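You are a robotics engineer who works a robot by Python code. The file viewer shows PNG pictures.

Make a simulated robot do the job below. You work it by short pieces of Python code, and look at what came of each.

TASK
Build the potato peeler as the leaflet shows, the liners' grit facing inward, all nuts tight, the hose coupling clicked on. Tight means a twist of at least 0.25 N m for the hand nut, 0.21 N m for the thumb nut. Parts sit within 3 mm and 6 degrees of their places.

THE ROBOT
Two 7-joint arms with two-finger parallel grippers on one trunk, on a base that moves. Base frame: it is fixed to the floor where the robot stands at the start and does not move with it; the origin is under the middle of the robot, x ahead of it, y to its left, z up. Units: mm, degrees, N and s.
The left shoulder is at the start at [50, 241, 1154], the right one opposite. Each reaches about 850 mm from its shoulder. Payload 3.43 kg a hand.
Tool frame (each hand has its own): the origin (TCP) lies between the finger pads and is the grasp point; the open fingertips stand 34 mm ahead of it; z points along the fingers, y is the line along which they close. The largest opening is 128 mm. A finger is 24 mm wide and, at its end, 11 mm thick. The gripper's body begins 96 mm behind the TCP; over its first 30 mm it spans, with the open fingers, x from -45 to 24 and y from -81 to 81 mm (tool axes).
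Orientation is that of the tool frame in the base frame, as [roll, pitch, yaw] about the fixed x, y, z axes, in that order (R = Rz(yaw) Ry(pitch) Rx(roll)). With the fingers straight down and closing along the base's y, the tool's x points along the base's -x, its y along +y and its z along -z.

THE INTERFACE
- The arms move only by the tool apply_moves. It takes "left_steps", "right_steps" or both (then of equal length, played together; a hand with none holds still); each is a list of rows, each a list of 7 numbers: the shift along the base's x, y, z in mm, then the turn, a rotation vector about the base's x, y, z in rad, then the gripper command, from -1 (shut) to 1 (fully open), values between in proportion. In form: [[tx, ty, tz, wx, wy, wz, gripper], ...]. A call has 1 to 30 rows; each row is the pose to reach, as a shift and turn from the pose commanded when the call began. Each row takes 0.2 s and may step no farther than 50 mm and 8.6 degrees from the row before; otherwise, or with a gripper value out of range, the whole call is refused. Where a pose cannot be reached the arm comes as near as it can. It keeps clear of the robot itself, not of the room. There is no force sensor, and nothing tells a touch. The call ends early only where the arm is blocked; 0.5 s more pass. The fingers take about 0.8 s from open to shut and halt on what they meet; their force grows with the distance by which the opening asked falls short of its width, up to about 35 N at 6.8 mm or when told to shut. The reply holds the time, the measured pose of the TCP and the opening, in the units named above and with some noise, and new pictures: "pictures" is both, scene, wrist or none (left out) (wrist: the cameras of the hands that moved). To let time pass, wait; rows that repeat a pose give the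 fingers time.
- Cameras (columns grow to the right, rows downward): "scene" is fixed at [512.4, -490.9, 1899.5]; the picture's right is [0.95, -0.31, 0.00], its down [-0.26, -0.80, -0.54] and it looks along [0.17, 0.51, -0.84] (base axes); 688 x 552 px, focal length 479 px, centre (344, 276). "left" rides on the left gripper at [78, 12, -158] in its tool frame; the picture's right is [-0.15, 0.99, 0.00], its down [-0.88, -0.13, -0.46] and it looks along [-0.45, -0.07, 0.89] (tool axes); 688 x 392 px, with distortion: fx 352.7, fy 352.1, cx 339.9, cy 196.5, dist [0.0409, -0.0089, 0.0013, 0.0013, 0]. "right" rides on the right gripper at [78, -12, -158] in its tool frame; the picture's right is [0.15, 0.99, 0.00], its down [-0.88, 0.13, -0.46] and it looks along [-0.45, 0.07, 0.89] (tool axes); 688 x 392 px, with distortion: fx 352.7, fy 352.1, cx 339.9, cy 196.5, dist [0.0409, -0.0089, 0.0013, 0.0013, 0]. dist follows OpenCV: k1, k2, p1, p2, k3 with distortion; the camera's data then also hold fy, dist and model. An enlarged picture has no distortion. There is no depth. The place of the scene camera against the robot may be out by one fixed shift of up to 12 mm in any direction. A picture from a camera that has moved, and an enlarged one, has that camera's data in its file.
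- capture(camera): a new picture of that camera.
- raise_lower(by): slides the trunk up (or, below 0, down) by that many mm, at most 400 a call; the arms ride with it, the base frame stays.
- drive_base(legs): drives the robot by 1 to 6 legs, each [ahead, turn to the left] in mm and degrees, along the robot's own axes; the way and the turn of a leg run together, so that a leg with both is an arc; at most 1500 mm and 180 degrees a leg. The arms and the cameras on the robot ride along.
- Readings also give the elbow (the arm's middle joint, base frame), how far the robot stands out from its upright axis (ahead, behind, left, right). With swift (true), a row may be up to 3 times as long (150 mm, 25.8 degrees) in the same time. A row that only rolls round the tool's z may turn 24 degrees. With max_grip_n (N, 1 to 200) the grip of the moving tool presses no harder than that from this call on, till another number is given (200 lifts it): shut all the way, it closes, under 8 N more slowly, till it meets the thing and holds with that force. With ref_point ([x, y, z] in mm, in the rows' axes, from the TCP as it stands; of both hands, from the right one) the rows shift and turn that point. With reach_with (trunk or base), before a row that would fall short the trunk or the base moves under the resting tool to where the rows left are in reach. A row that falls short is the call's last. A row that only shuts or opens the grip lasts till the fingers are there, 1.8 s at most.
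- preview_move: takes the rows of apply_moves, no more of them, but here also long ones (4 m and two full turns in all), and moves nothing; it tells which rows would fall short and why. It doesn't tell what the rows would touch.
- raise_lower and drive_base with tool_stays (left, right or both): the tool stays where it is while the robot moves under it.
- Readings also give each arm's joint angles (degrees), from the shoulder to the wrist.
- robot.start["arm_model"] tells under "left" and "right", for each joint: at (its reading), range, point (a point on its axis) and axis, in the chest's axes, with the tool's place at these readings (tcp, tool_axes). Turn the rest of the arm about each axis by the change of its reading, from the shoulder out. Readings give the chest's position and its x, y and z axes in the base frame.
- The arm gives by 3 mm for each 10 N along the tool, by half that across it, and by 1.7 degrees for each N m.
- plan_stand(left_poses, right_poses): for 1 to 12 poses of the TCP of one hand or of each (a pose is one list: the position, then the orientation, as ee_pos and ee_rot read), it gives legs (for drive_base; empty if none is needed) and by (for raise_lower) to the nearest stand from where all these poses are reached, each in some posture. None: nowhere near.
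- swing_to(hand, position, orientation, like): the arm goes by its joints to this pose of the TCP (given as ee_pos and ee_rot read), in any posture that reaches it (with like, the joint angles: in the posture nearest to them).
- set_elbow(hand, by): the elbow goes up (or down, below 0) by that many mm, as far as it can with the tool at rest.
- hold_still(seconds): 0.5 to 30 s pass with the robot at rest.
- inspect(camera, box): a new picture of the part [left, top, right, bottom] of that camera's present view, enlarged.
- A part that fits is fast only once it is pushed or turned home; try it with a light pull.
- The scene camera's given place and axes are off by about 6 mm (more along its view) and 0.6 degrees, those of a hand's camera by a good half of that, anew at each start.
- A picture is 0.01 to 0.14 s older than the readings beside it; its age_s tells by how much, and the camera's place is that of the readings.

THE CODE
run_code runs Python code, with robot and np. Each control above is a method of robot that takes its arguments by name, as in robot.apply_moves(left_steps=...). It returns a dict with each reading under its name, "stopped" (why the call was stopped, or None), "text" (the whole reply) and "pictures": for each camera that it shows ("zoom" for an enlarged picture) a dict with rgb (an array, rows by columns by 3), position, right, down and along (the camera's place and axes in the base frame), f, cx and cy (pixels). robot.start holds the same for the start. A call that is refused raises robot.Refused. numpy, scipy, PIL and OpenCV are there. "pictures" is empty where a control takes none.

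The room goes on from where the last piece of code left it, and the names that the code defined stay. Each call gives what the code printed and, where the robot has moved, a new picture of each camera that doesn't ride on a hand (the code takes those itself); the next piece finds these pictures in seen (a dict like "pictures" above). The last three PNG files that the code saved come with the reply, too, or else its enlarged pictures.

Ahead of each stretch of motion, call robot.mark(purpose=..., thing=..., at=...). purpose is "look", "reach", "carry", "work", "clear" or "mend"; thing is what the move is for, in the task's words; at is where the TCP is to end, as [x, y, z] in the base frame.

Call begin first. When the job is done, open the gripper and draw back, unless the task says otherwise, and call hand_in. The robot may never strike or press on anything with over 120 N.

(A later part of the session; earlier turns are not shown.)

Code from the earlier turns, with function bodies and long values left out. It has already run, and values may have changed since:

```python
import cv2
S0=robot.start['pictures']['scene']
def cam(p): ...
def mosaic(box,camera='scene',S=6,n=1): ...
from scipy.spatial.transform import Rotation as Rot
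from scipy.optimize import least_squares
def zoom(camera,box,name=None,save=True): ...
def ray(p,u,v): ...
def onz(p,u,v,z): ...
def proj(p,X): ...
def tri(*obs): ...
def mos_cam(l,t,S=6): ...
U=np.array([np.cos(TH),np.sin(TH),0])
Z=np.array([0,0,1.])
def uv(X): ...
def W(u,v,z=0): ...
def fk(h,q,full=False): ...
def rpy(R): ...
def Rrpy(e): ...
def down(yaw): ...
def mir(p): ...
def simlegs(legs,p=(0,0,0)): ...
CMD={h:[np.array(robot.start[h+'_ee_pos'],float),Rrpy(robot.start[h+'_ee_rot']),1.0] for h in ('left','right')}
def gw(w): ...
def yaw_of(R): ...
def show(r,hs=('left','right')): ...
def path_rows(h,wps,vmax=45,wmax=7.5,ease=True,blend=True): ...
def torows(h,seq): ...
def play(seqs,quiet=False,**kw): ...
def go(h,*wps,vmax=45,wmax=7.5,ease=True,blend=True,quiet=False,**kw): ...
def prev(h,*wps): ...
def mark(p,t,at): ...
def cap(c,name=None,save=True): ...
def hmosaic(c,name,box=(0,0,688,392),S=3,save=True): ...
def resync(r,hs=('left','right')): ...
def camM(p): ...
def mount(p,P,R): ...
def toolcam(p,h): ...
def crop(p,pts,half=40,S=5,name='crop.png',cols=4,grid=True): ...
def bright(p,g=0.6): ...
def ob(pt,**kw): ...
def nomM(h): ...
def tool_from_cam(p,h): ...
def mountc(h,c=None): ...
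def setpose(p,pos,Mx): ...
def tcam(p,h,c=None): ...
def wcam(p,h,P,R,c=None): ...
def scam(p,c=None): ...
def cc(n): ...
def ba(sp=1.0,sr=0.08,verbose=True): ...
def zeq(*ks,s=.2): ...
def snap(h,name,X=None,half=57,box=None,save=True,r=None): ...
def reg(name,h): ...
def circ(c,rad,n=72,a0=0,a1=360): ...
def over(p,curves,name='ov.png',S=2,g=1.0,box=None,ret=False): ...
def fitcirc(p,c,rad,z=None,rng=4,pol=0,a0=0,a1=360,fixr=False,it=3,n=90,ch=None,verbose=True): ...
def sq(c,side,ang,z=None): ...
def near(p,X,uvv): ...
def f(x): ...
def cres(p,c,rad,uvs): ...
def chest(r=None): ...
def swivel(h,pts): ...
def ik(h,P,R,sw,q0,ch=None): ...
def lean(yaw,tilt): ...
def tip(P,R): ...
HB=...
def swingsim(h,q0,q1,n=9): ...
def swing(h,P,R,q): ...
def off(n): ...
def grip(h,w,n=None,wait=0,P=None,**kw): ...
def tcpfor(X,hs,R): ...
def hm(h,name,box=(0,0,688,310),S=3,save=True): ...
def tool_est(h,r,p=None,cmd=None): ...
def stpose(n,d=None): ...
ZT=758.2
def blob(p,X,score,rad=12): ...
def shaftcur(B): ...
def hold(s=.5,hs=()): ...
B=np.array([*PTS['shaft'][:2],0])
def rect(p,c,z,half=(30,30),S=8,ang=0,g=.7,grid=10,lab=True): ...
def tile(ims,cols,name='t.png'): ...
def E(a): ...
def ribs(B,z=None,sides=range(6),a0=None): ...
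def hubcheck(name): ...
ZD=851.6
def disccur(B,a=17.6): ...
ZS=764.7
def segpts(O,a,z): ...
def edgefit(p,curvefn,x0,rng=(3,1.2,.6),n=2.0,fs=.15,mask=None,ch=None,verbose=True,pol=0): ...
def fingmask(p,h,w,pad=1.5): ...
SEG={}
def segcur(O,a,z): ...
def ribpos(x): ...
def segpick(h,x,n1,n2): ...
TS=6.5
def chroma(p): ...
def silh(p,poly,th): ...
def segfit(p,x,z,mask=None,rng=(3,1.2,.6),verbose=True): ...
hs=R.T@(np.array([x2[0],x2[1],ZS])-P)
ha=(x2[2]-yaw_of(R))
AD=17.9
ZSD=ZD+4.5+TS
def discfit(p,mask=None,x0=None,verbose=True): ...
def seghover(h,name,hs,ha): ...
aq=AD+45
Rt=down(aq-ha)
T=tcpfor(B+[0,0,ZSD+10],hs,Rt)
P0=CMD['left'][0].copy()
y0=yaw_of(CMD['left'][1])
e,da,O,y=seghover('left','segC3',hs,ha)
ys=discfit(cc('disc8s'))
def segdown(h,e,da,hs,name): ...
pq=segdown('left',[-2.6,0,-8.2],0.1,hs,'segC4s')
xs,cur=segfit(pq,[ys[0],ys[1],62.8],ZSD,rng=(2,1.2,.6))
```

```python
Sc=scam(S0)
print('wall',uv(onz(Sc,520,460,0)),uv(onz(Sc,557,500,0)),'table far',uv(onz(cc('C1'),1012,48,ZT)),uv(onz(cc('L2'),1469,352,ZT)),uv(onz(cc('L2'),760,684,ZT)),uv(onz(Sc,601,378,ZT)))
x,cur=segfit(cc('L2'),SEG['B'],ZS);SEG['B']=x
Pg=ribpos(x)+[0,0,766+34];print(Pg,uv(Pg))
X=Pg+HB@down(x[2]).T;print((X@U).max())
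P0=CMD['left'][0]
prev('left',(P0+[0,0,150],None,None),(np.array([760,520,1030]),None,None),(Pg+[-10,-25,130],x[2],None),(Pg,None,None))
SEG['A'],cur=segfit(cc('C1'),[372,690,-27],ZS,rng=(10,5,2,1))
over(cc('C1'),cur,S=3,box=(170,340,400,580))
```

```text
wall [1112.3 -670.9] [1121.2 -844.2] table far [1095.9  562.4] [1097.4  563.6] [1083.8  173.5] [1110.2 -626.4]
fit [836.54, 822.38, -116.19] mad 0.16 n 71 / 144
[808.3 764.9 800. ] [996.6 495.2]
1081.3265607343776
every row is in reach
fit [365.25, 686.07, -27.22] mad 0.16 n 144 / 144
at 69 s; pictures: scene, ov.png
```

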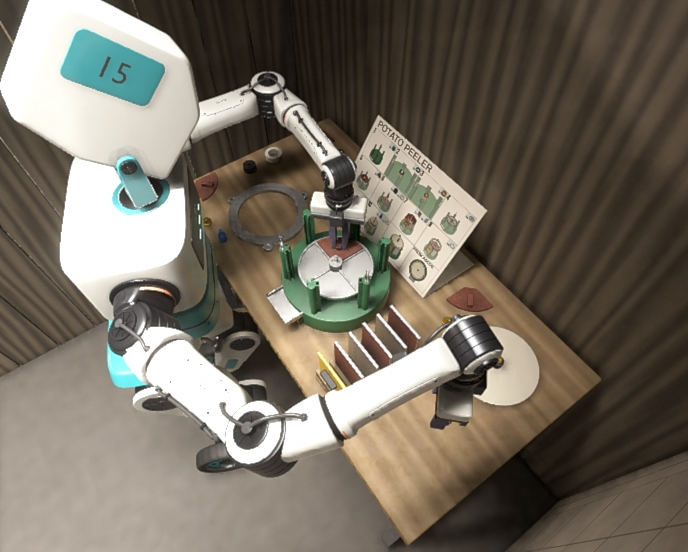

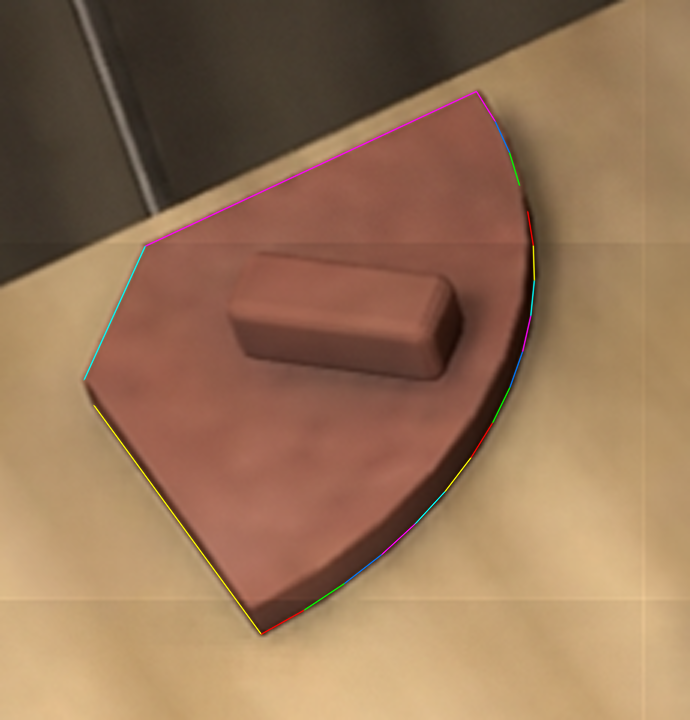

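```python
def segpick(h,x,n1,n2):
    d,dr=off(n1)
    Pg=ribpos(x)-E(x[2])*1.5+[0,0,ZS+1.0+34]-d*[.6,.6,.6]
    yaw=yaw_of(CMD[h][1]);yaw+=((x[2]-yaw+90)%180-90)
    go(h,(Pg+[0,0,22],yaw,None),(Pg,None,None),vmax=25,quiet=True)
    r=grip(h,0,n=25)
    ps=hm(h,n2,(130,20,560,310),3,save=False)
    x,cur=segfit(ps,x,ZS,fingmask(ps,h,16))
    P,R=stpose(n2);hs=R.T@(np.array([x[0],x[1],ZS])-P);ha=(x[2]-yaw_of(R));print('origin in tool',hs,'angle',ha,off(n2))
    over(ps,segcur(x[:2],x[2],ZS),S=1,name='o2.png')
    return hs,ha
mark('clear','abrasive segment',CMD['left'][0]+[0,0,140])
grip('left',32,quiet=True)
mark('reach','abrasive segment',Pg)
P0=CMD['left'][0].copy()
r=go('left',(P0+[0,0,70],None,None),(P0+[-5,60,145],None,None),(np.array([760,520,1000]),None,None),(Pg+[-6,-15,120],x[2],None),(Pg+[0,0,55],None,None))
pq=snap('scene','segC5s',B+[0,0,860],half=57,save=False)
over(pq,segcur(ys[:2],ys[2]+45,ZSD)[:1],S=3,box=(200,40,560,330),name='o1.png')
ps=hm('left','segB1',(150,20,540,300),3,save=False)
x,cur=segfit(ps,x,ZS,fingmask(ps,'left',32))
over(ps,segcur(x[:2],x[2],ZS),S=1);print(off('segB1'))
```

```text
left pos [809.9 764.6 853.7] err [ 1.6 -0.3 -1.3] yaw -116.3 rerr [-0.09  0.04 -0.11] w 32.6 q [  80.3   63.2  -88.1   45.6   91.7  -82.2 -128.5] chestz 1156.7 t 74.0
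fit [837.68, 825.29, -116.18] mad 0.08 n 91 / 144
(array([ 0.7, -0.1, -0.7]), array([-0.1,  0. , -0. ]))
at 74 s; pictures: scene, o1.png, ov.png
```

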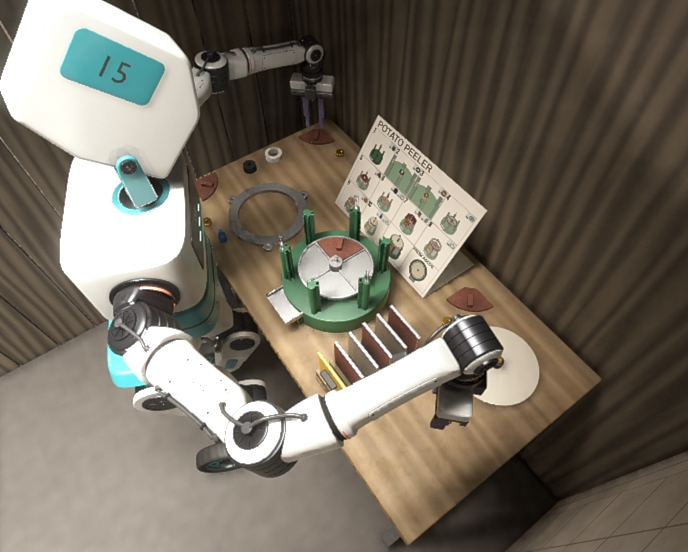

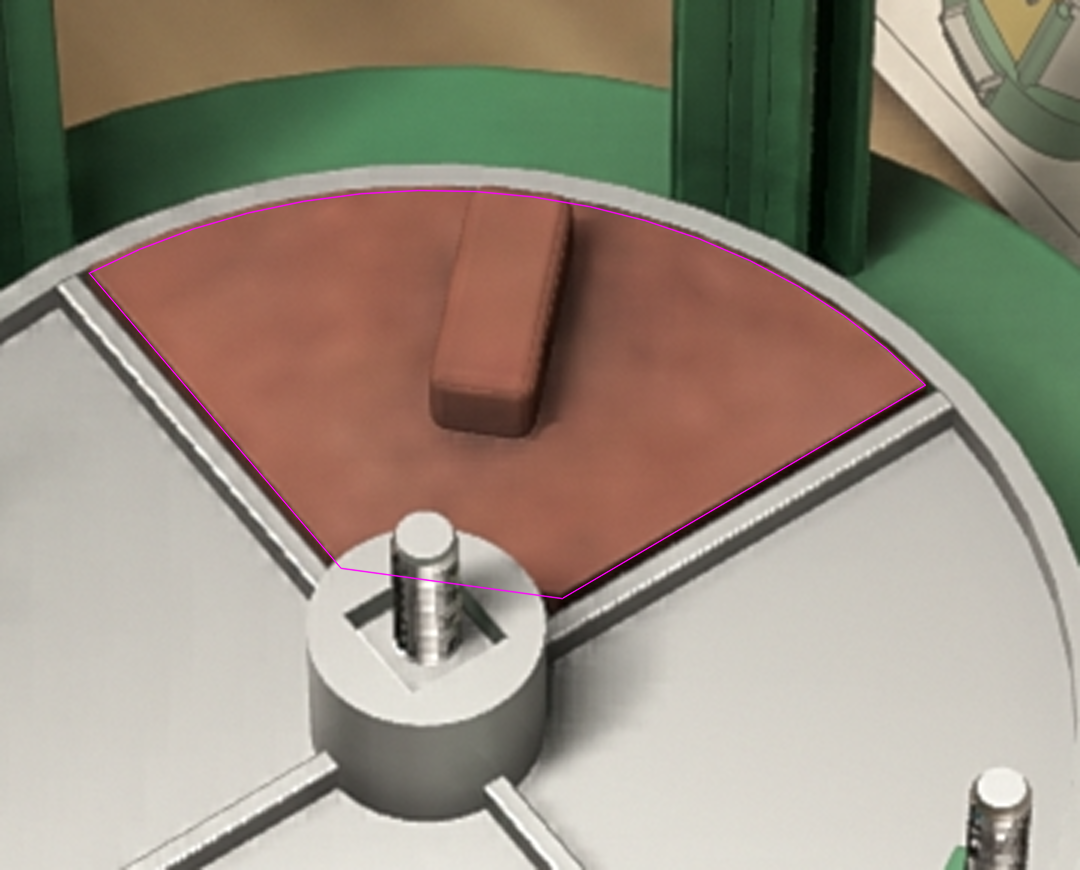

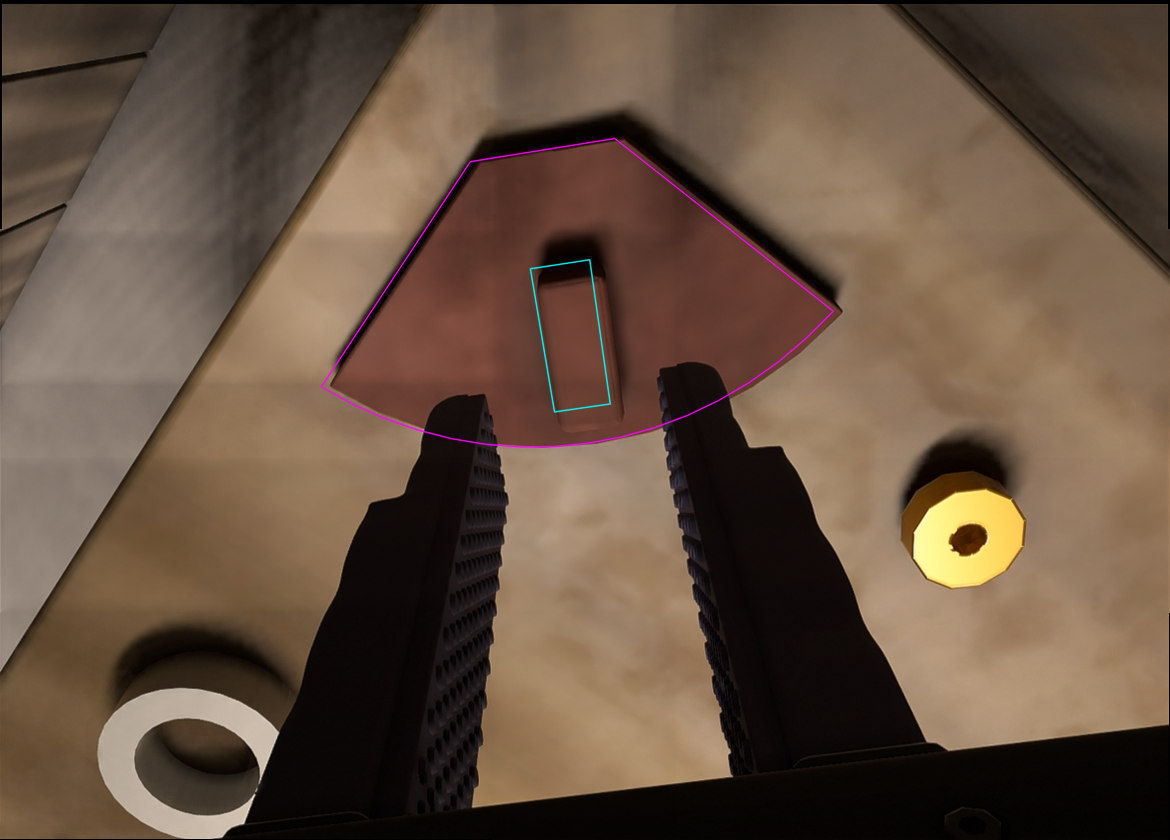

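```python
def edgefit(p,curvefn,x0,rng=(3,1.2,.6),n=2.0,fs=.15,mask=None,ch=None,verbose=True,pol=0,first=False,log=False):
    from scipy.ndimage import map_coordinates,gaussian_filter
    im=p['rgb'].astype(float)
    if ch is not None: im=(im@np.array(ch,float))[...,None]
    im=gaussian_filter(im,(.8,.8,0));x=np.array(x0,float)
    if log: im=np.log(im+12)
    idx=[]
    for ci,c in enumerate(curvefn(x)):
        for i in range(len(c)-1):
            L=np.linalg.norm(c[i+1]-c[i]);m=max(1,int(L/n))
            idx+=[(ci,i,(k+.5)/m) for k in range(m)]
    def samp(x):
        cs=curvefn(x);A=np.array([cs[ci][i] for ci,i,t in idx]);Bq=np.array([cs[ci][i+1] for ci,i,t in idx]);t=np.array([t for _,_,t in idx])[:,None]
        d=Bq-A;nn=np.cross(d,Z);nn/=np.linalg.norm(nn,axis=1)[:,None];return A+t*d,nn
    for rg in rng:
        X,N=samp(x);rr=np.linspace(-rg,rg,41);T=np.full((len(X),2),np.nan)
        for k in range(len(X)):
            q=proj(p,X[k]+np.outer(rr,N[k]))
            if q.min()<1 or q[:,0].max()>im.shape[1]-2 or q[:,1].max()>im.shape[0]-2: continue
            if mask is not None and mask[q[:,1].astype(int),q[:,0].astype(int)].any(): continue
            v=np.stack([map_coordinates(im[...,j],[q[:,1],q[:,0]],order=1) for j in range(im.shape[2])],1)
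            gd=np.gradient(v,axis=0);gm=np.linalg.norm(gd,axis=1) if pol==0 else pol*gd.sum(1);j=np.argmax(gm)
            if first:
                js=[i for i in range(1,40) if gm[i]>=gm[i-1] and gm[i]>=gm[i+1] and gm[i]>.4*gm[j]]
                if js: j=js[0]
            if j in(0,40) or gm[j]<=0: continue
            w=np.clip(gm[max(0,j-3):j+4]-.6*gm[j],0,None);T[k]=(q[max(0,j-3):j+4].T@w)/w.sum()
        ok=~np.isnan(T[:,0]);o=np.array(p['position']);D=np.array([ray(p,*t)[1] for t in T[ok]])
        def f(x):
            X,N=samp(x);X=X[ok];N=N[ok];Y=o+D*((X[:,2]-o[2])/D[:,2])[:,None];return ((Y-X)*N).sum(1)
        s=least_squares(f,x,loss='cauchy',f_scale=max(fs,rg/8));x=s.x
    if verbose: print('fit',np.round(x,2).tolist(),'mad %.2f'%np.median(np.abs(s.fun)),'n',ok.sum(),'/',len(ok))
    return x
def segfit(p,x,z,mask=None,rng=(4,2,1),verbose=True):
    fn=lambda x:[s for s,_ in silh(p,segcur(x[:2],x[2],z)[0],TS)]
    x=edgefit(p,fn,x,rng=rng,mask=mask,first=True,log=True,verbose=verbose)
    return x,fn(x)
segfit(cc('segC2'),SEG['C'],ZS,fingmask(cc('segC2'),'left',16))
x,cur=segfit(ps,x,ZS,fingmask(ps,'left',32))
over(ps,segcur(x[:2],x[2],ZS),S=1)
assert np.linalg.norm(x[:2]-SEG['B'][:2])<3.5
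hs,ha=segpick('left',x,'segB1','segB2')
```

```text
fit [843.85, 608.23, 153.19] mad 0.13 n 93 / 144
fit [839.67, 824.0, -116.54] mad 0.14 n 116 / 144
Traceback (most recent call last):
  File "code62", line 42, in <module>
    assert np.linalg.norm(x[:2]-SEG['B'][:2])<3.5
           ^^^^^^^^^^^^^^^^^^^^^^^^^^^^^^^^^^^^^^
AssertionError
at 74 s; pictures: ov.png
```

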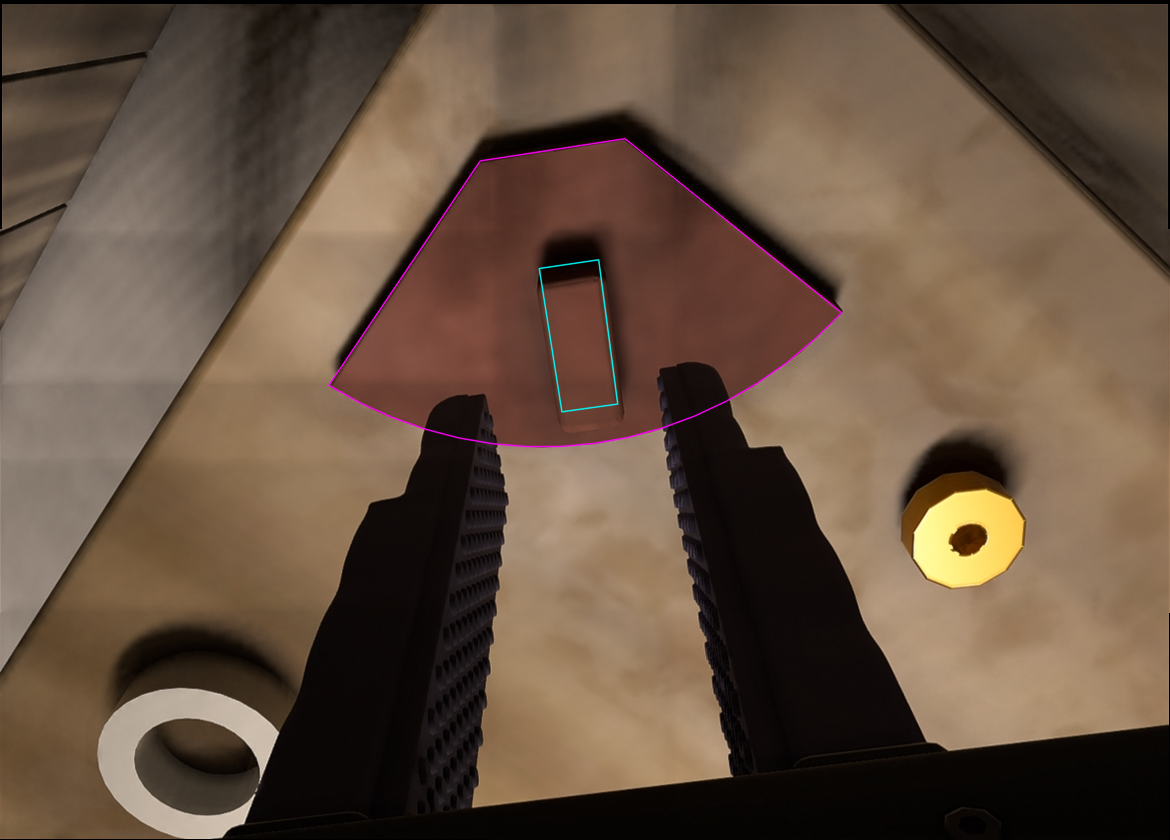

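```python
hs,ha=segpick('left',x,'segB1','segB2')
assert abs(abs(hs[0])-62.5)<3 and abs(hs[1])<1
aq=AD-135;Rt=down(aq-ha)
T=tcpfor(B+[0,0,ZSD+10],hs,Rt)+[-1,0.3,0]
mark('carry','abrasive segment',T-[0,0,10])
P0=CMD['left'][0].copy()
r=go('left',(P0+[-6,-10,70],None,None),(P0+[-45,-150,190],None,None),(np.array([700,380,1058]),Rt,None),(np.array([T[0]+1,T[1]+12,1052]),Rt,None),(T+[0,0,60],None,None),(T,None,None))
e,da,O,y=seghover('left','segB3',hs,ha)
pq=snap('scene','segB3s',B+[0,0,860],half=57,save=False)
xs,cur=segfit(pq,[O[0],O[1],aq],O[2]);print('scene to go',ys[:2]-xs[:2])
over(pq,cur+disccur(np.array([ys[0],ys[1],0]),ys[2]),S=2,name='o1.png')
```

```text
left pos [812.8 767.3 802.1] err [ 1.5 -0.9  2. ] yaw -116.7 rerr [ 0.09 -0.27 -0.16] w 15.5 q [  73.3   58.9  -86.7   38.2   93.5  -76.3 -132.5] chestz 1156.7 t 76.9
fit [840.34, 823.65, -116.34] mad 0.09 n 105 / 144
origin in tool [62.5 -0.4 37.5] angle 0.27320340728701353 (array([ 1.2, -0.5,  1.9]), array([ 0. , -0.2, -0.1]))
left pos [672.4 121.9 909.2] err [ 0.8  0.5 -0.9] yaw -117.4 rerr [-0.27  0.14 -0.03] w 15.5 q [ 93.    7.5 -94.5  92.2  93.  -85.7 -27.4] chestz 1149.8 t 81.8
fit [700.87, 177.22, -117.16] mad 0.11 n 104 / 144
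fit [699.92, 176.99, 18.14] mad 0.16 n 255 / 596
to go [-1.  -0.2 -8. ] da 0.31 pred [700.8 177.4 870.6] 242.92037225737909
fit [702.89, 178.61, -117.2] mad 0.22 n 139 / 144
scene to go [-2.1 -1.5]
at 82 s; pictures: scene, o2.png, ov.png, o1.png
```

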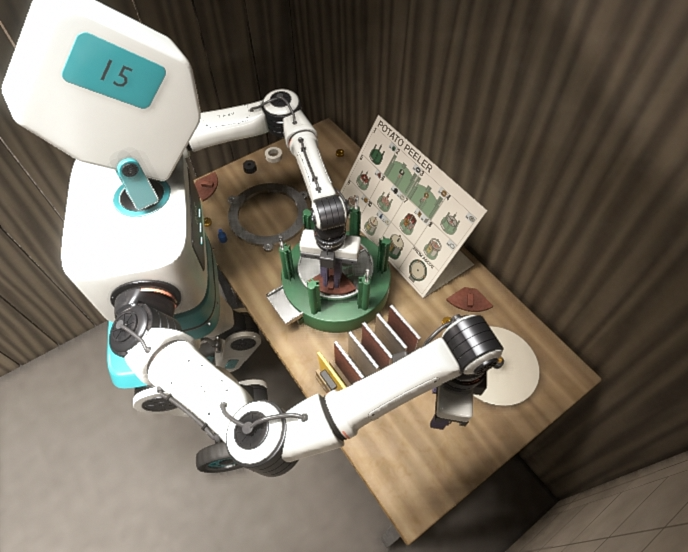

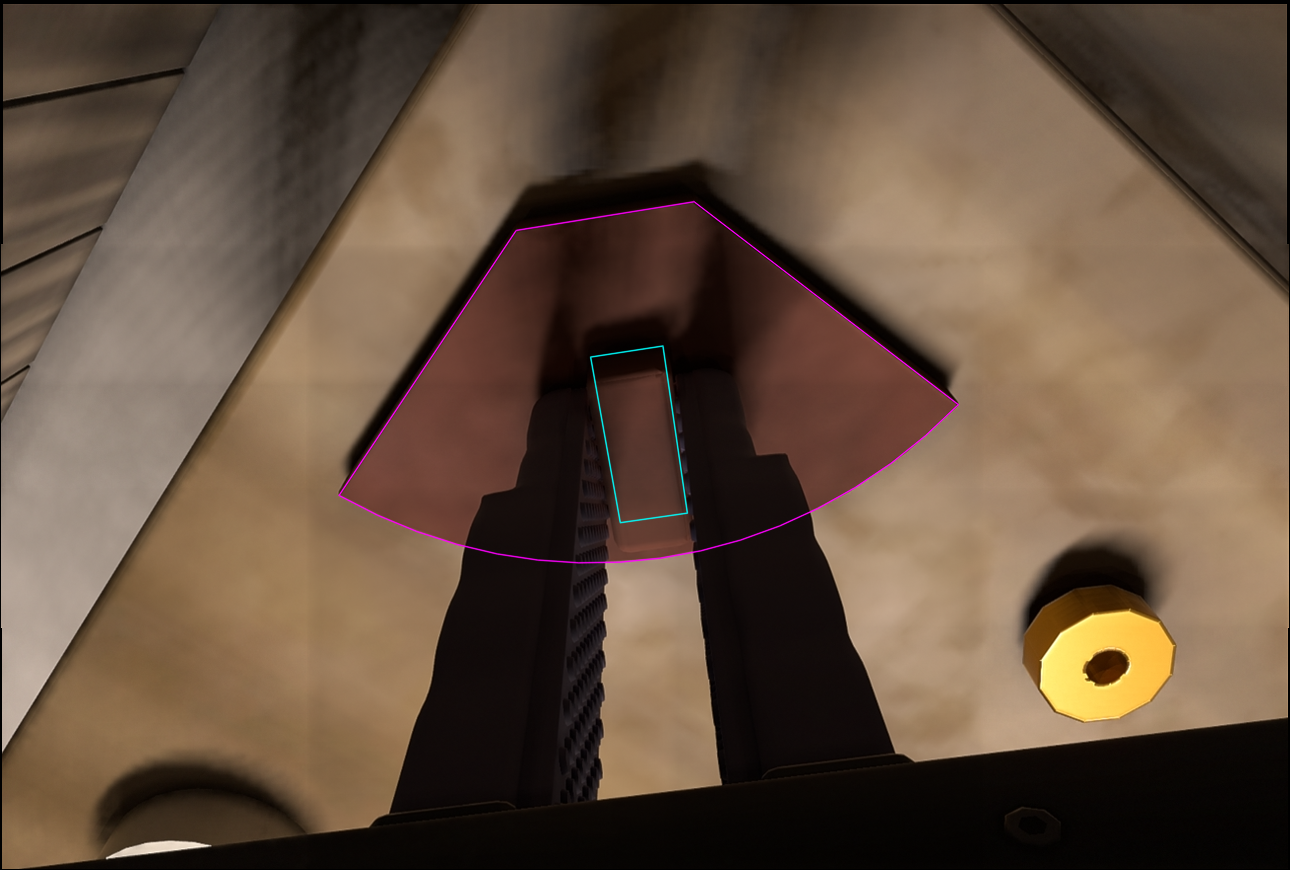

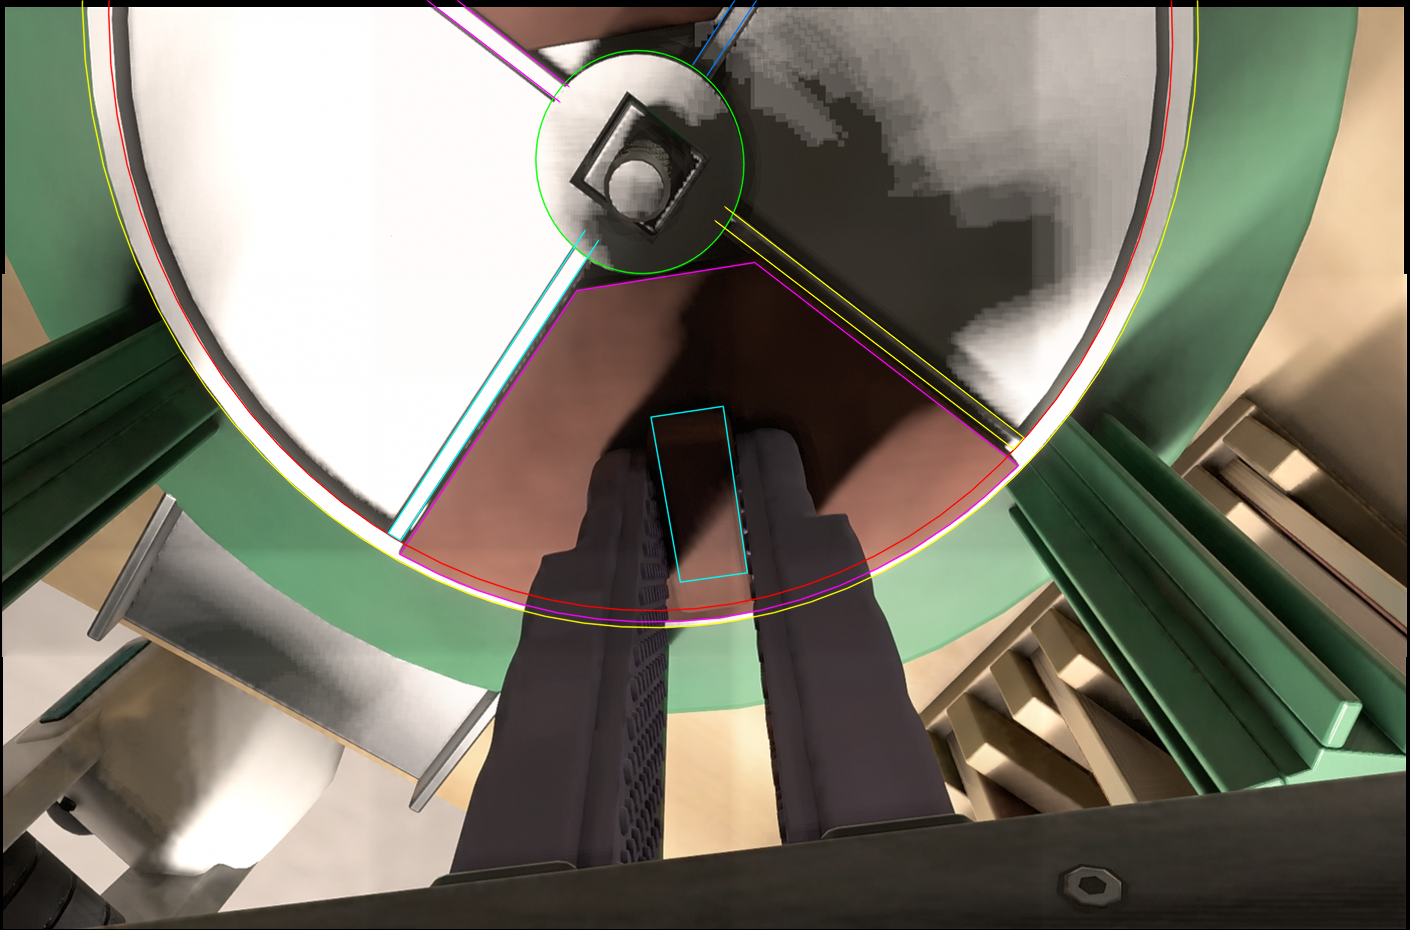

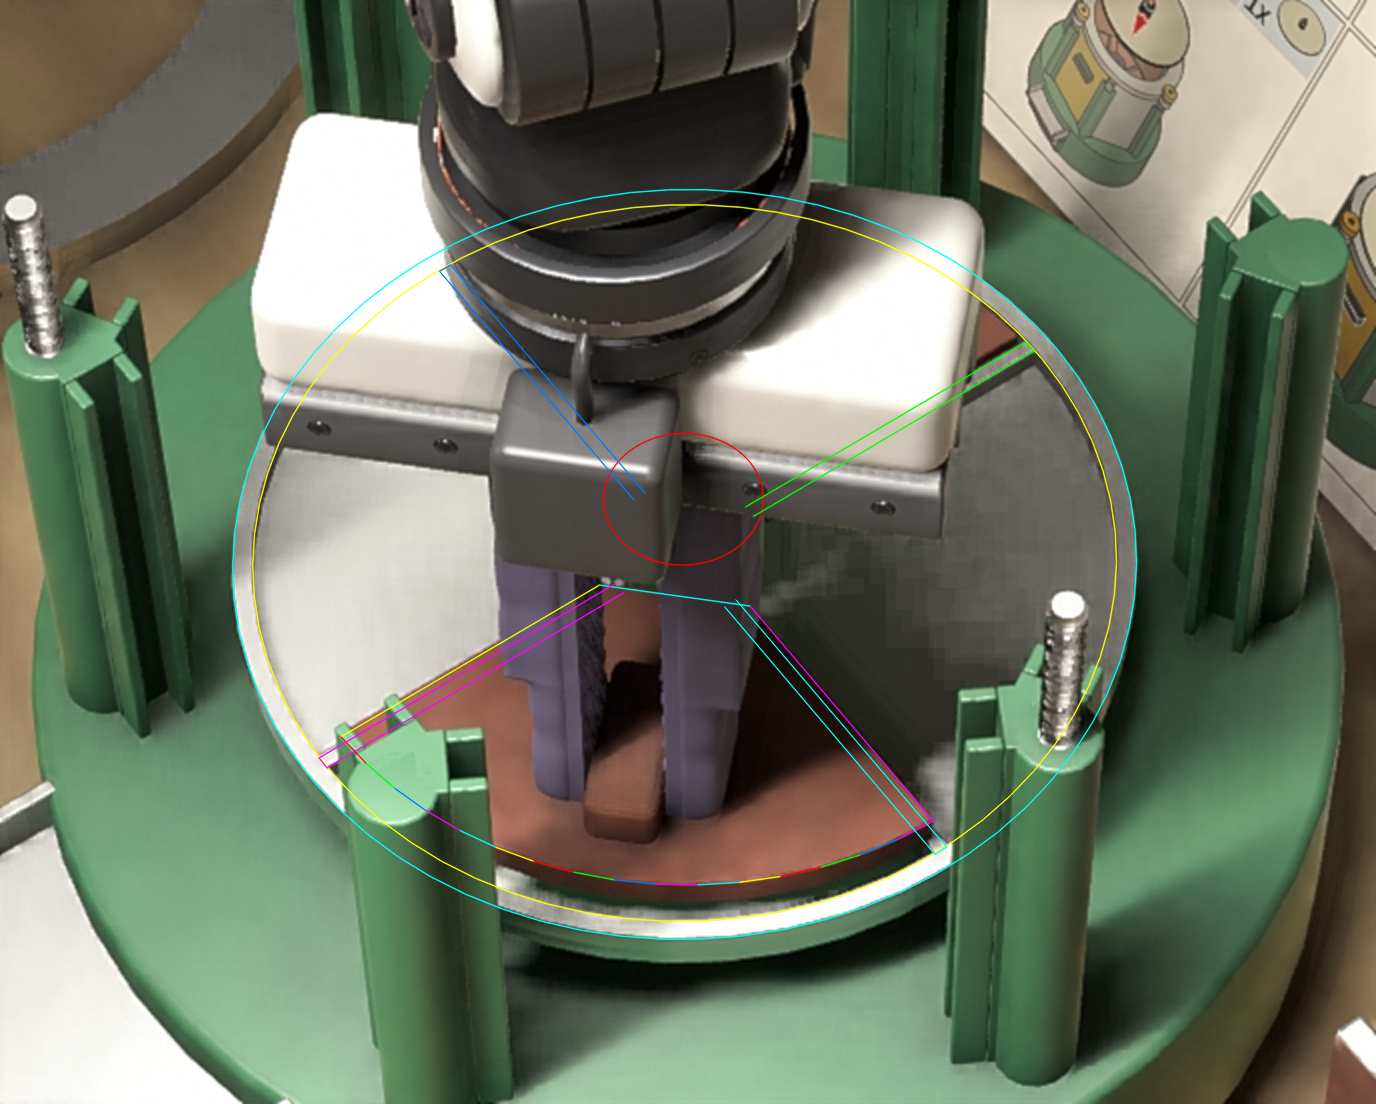

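```python
pq=segdown('left',[-1.4,-0.5,-8.8],0.1,hs,'segB4s')
xs,cur=segfit(pq,[ys[0],ys[1],aq],ZSD,rng=(2,1.2,.6))
over(pq,segcur(ys[:2],ys[2]-135,ZSD)[:1],S=3,box=(140,240,520,500),name='o1.png')
x=SEG['A'];Pg=ribpos(x)+[0,0,766+34]
P0=CMD['left'][0].copy()
wps=[(P0+[0,0,70],None,None),(P0+[0,50,150],None,None),(np.array([620,420,1045]),-75,None),(Pg+[25,-25,140],x[2],None),(Pg+[0,0,55],None,None)]
prev('left',*wps)
```

```text
left pos [670.7 120.5 901.1] err [ 0.4 -0.4  0.4] yaw -117.4 rerr [-0.18  0.09 -0.13] w 15.5 q [ 92.2   7.2 -95.   92.2  92.2 -85.1 -27.2] chestz 1149.8 t 82.6
fit [702.14, 177.51, -117.37] mad 0.17 n 132 / 144
left hand would fall short: row 17 (row 17: joint 4 at its end (1 is at the shoulder); short by 41.0 mm and 7.0 degrees; another posture of the arm reaches the last pose; with reach_with the robot looks for a place from which the rows are in reach)
at 83 s; pictures: scene, o1.png
```

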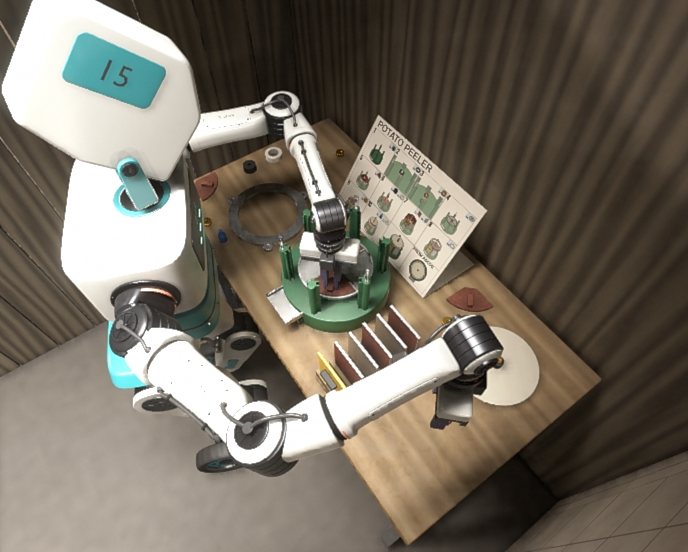

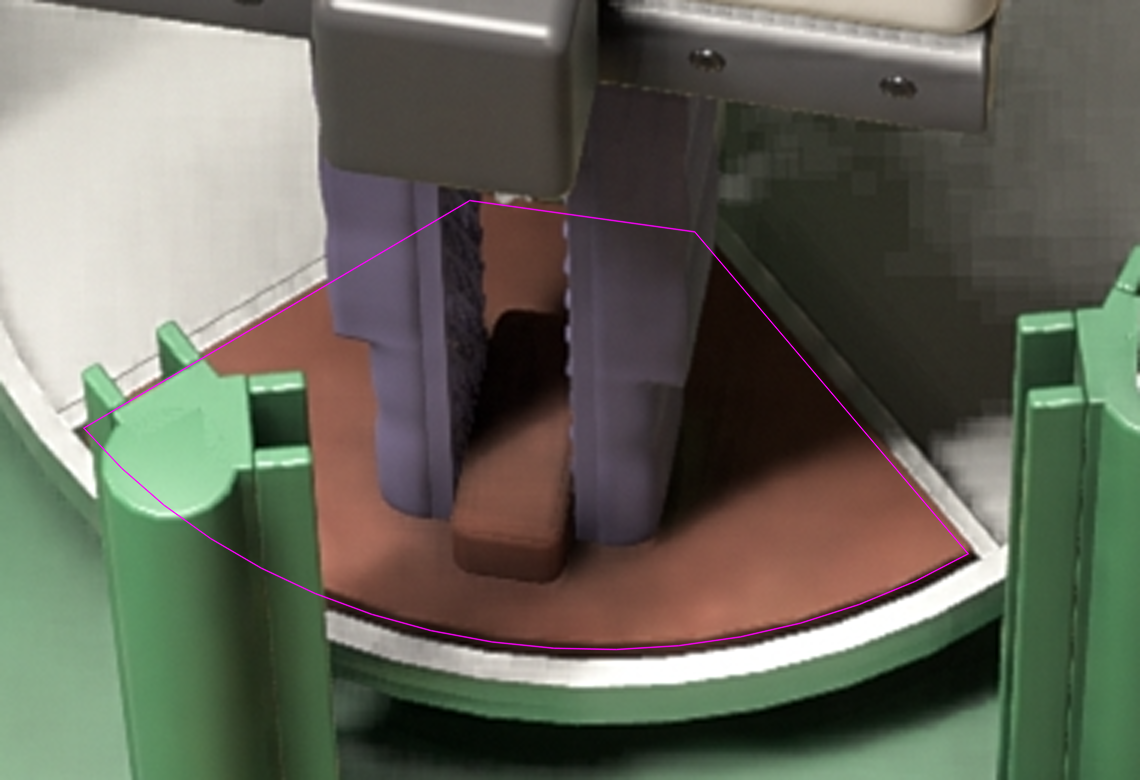

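```python
for q4 in [120,130,140,144]:
    pts=fk('left',[0,90,0,q4,0,0,0],True)[2];print(q4,np.linalg.norm(pts[5]-pts[1]))
for sw in [60,80,100,120]:
    print(sw,ik('left',Pg,down(x[2]),sw,[80,110,-80,130,80,-80,-20]))
for wps in [[(P0+[0,0,70],None,None),(P0+[0,50,150],None,None),(np.array([660,420,1030]),-75,None),(np.array([580,640,900]),x[2],None),(Pg+[30,5,55],None,None),(Pg+[0,0,40],None,None),(Pg,None,None)],
            [(P0+[0,0,70],None,None),(P0+[0,50,150],None,None),(np.array([640,420,1000]),-75,None),(np.array([520,600,860]),x[2],None),(Pg+[0,0,40],None,None),(Pg,None,None)]]:
    prev('left',*wps)
```

```text
120 339.83951670521185
130 294.2744889085591
140 246.4814401054843
144 226.82297505967367
60 (array([ 107.7,  147. , -121.3,  135.9,   64.4,  -86.8,  -28. ]), np.float64(1.7764094442083023), np.float64(84.38637370986545))
80 (array([ 106.5,  147. , -121.1,  136. ,   64.7,  -85.5,  -27.9]), np.float64(0.405056907548284), np.float64(85.5022275469471))
100 (array([  92.3,  140.5, -118.5,  136.1,   68.6,  -72.9,  -22.5]), np.float64(4.063549034916257e-13), np.float64(100.00000000000009))
120 (array([  69.4,  132.8, -110.9,  136.1,   72.4,  -55.2,  -15.6]), np.float64(5.264488827274761e-13), np.float64(119.99999999999991))
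every row is in reach
every row is in reach
at 83 s; pictures: scene
```

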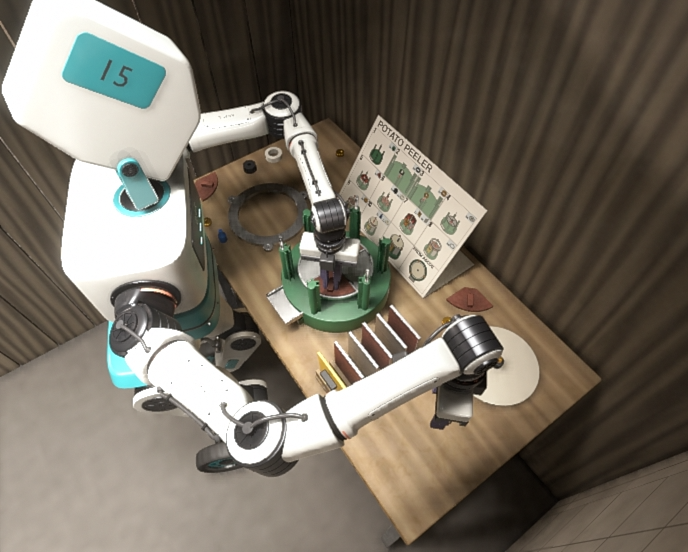

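```python
mark('clear','abrasive segment',CMD['left'][0]+[0,0,140])
grip('left',32,quiet=True)
mark('reach','abrasive segment',Pg)
r=go('left',(P0+[0,0,70],None,None),(P0+[0,50,150],None,None),(np.array([645,420,1005]),-75,None),(np.array([530,610,870]),x[2],None),(Pg+[0,0,42],None,None))
pq=snap('scene','segB5s',B+[0,0,860],half=57)
ps=hm('left','segA1',(150,20,540,300),3,save=False)
x,cur=segfit(ps,x,ZS,fingmask(ps,'left',32))
over(ps,segcur(x[:2],x[2],ZS),S=1);print(off('segA1'))
```

```text
left pos [423.8 657.1 840.6] err [ 1.6  0.3 -1.4] yaw -27.1 rerr [ 0.09 -0.27  0.12] w 32.4 q [  85.3  140.8 -108.1  138.9   76.1  -73.3  -22.1] chestz 1154.1 t 87.9
fit [365.17, 686.16, -27.59] mad 0.15 n 111 / 144
(array([ 1.8, -0.1, -1.2]), array([ 0.1, -0.2,  0.1]))
at 88 s; pictures: scene, segB5s.png, ov.png
```

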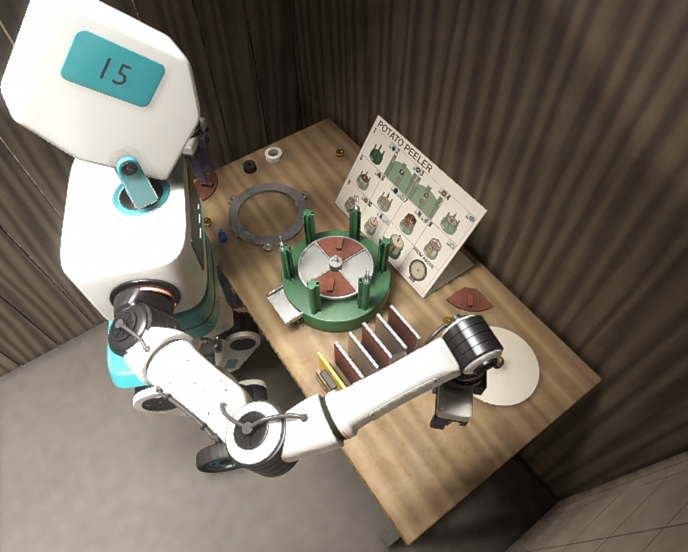

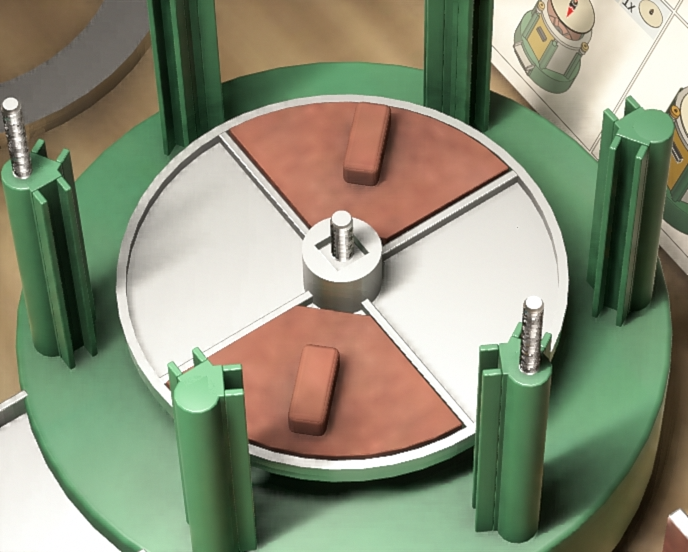

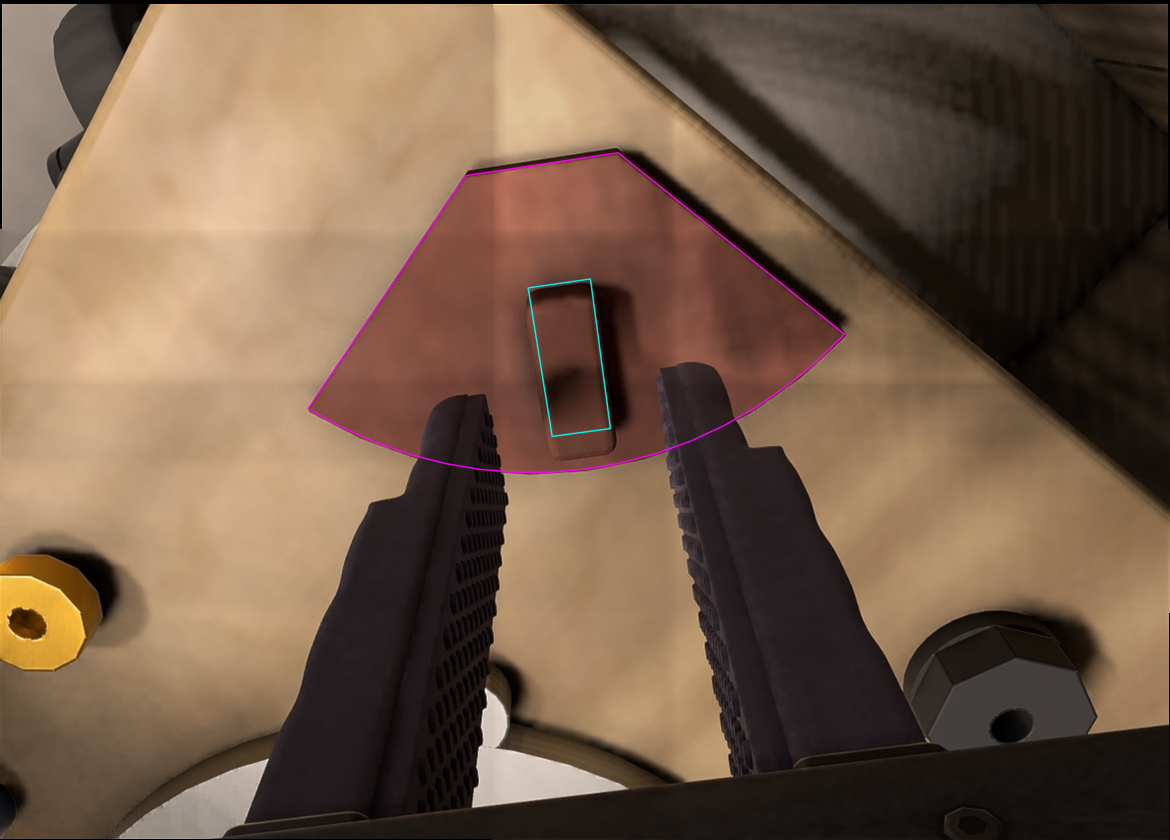

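```python
hs,ha=segpick('left',x,'segA1','segA2')
aq=AD-45;Rt=down(aq-ha)
T=tcpfor(B+[0,0,ZSD+10],hs,Rt)+[-1.5,0,0]
P0=CMD['left'][0].copy()
wps=[(P0+[3,0,45],None,None),(np.array([540,620,900]),None,None),(np.array([665,430,1045]),Rt,None),(np.array([T[0]-4,T[1]+12,1056]),Rt,None),(T+[0,0,60],None,None),(T,None,None)]
prev('left',*wps)
```

```text
left pos [421.9 657.9 802.1] err [2.4 0.7 1.7] yaw -27.7 rerr [-0.    0.   -0.11] w 15.5 q [  78.3  135.2 -114.7  135.9   71.   -61.4  -18.5] chestz 1151.2 t 90.1
fit [365.63, 686.84, -27.74] mad 0.19 n 104 / 144
origin in tool [63.2  0.  37.2] angle -0.08426617296262862 (array([2.1, 0.2, 1.6]), array([-0. , -0. , -0.1]))
every row is in reach
at 90 s; pictures: scene, o2.png
```

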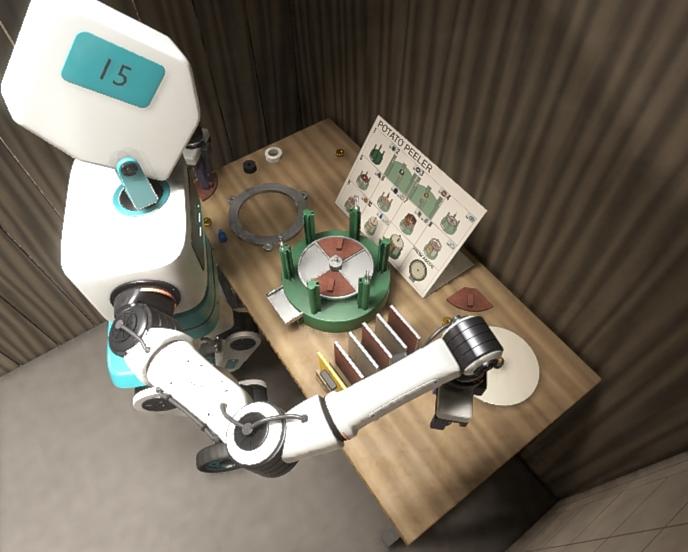

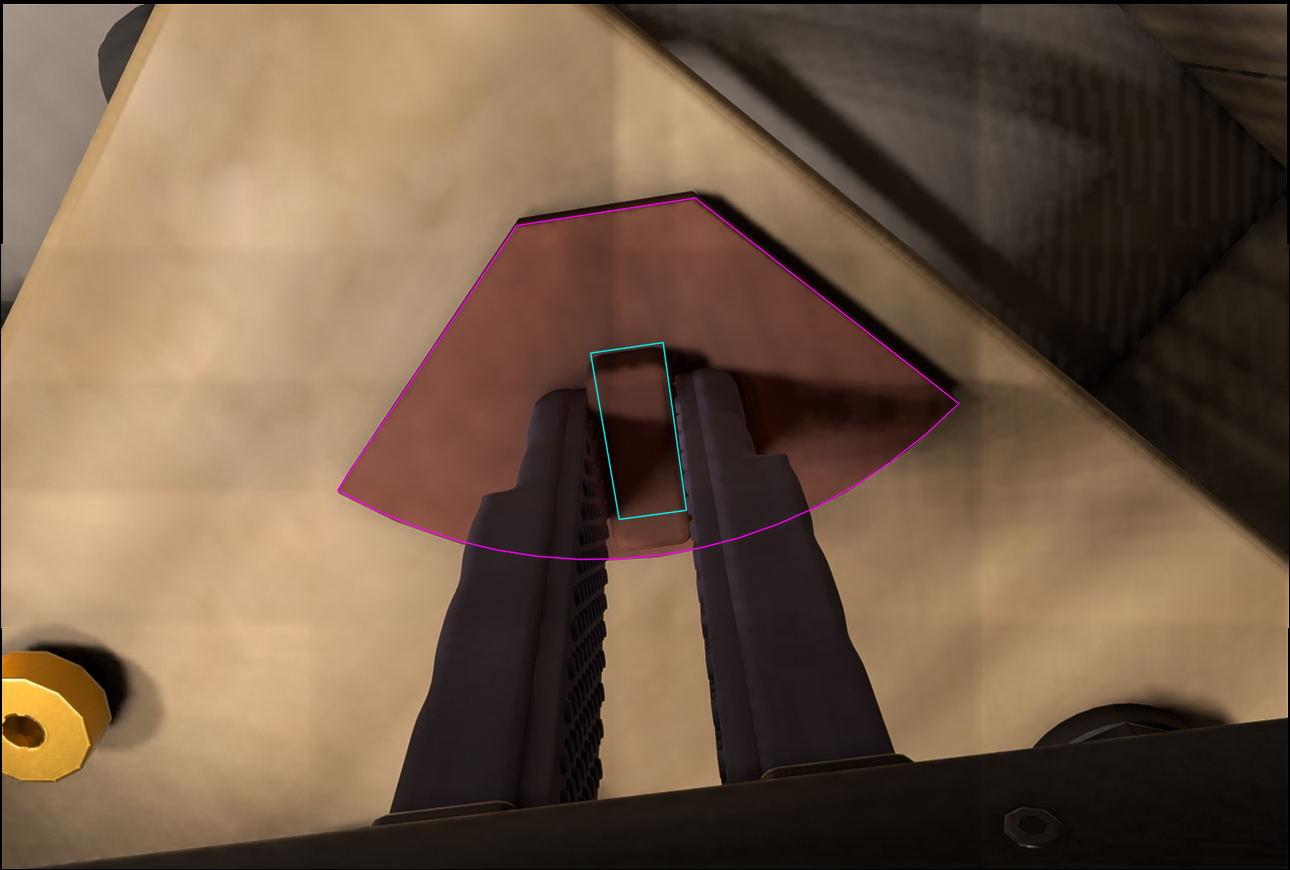

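```python
mark('carry','abrasive segment',T-[0,0,10])
r=go('left',*wps)
e,da,O,y=seghover('left','segA3',hs,ha)
pq=snap('scene','segA3s',B+[0,0,860],half=57,save=False)
xs,cur=segfit(pq,[O[0],O[1],aq],O[2]);print('scene to go',ys[:2]-xs[:2])
over(pq,cur+disccur(np.array([ys[0],ys[1],0]),ys[2]),S=2,name='o1.png')
```

```text
left pos [756.2 146.4 911. ] err [ 0.4 -1.6  1.2] yaw -27.1 rerr [ 0.09 -0.05 -0.08] w 15.4 q [ 91.    8.7 -92.8  76.9  91.5 -87.8  46.5] chestz 1154.1 t 95.1
fit [701.1, 175.14, -27.19] mad 0.05 n 101 / 144
fit [701.11, 176.29, 17.8] mad 0.10 n 275 / 596
to go [  0.    1.2 -11.2] da -0.02 pred [701.  175.  873.8] 332.8086875116054
fit [701.18, 176.29, -27.62] mad 0.24 n 141 / 144
scene to go [-0.4  0.8]
at 95 s; pictures: scene, ov.png, o1.png
```

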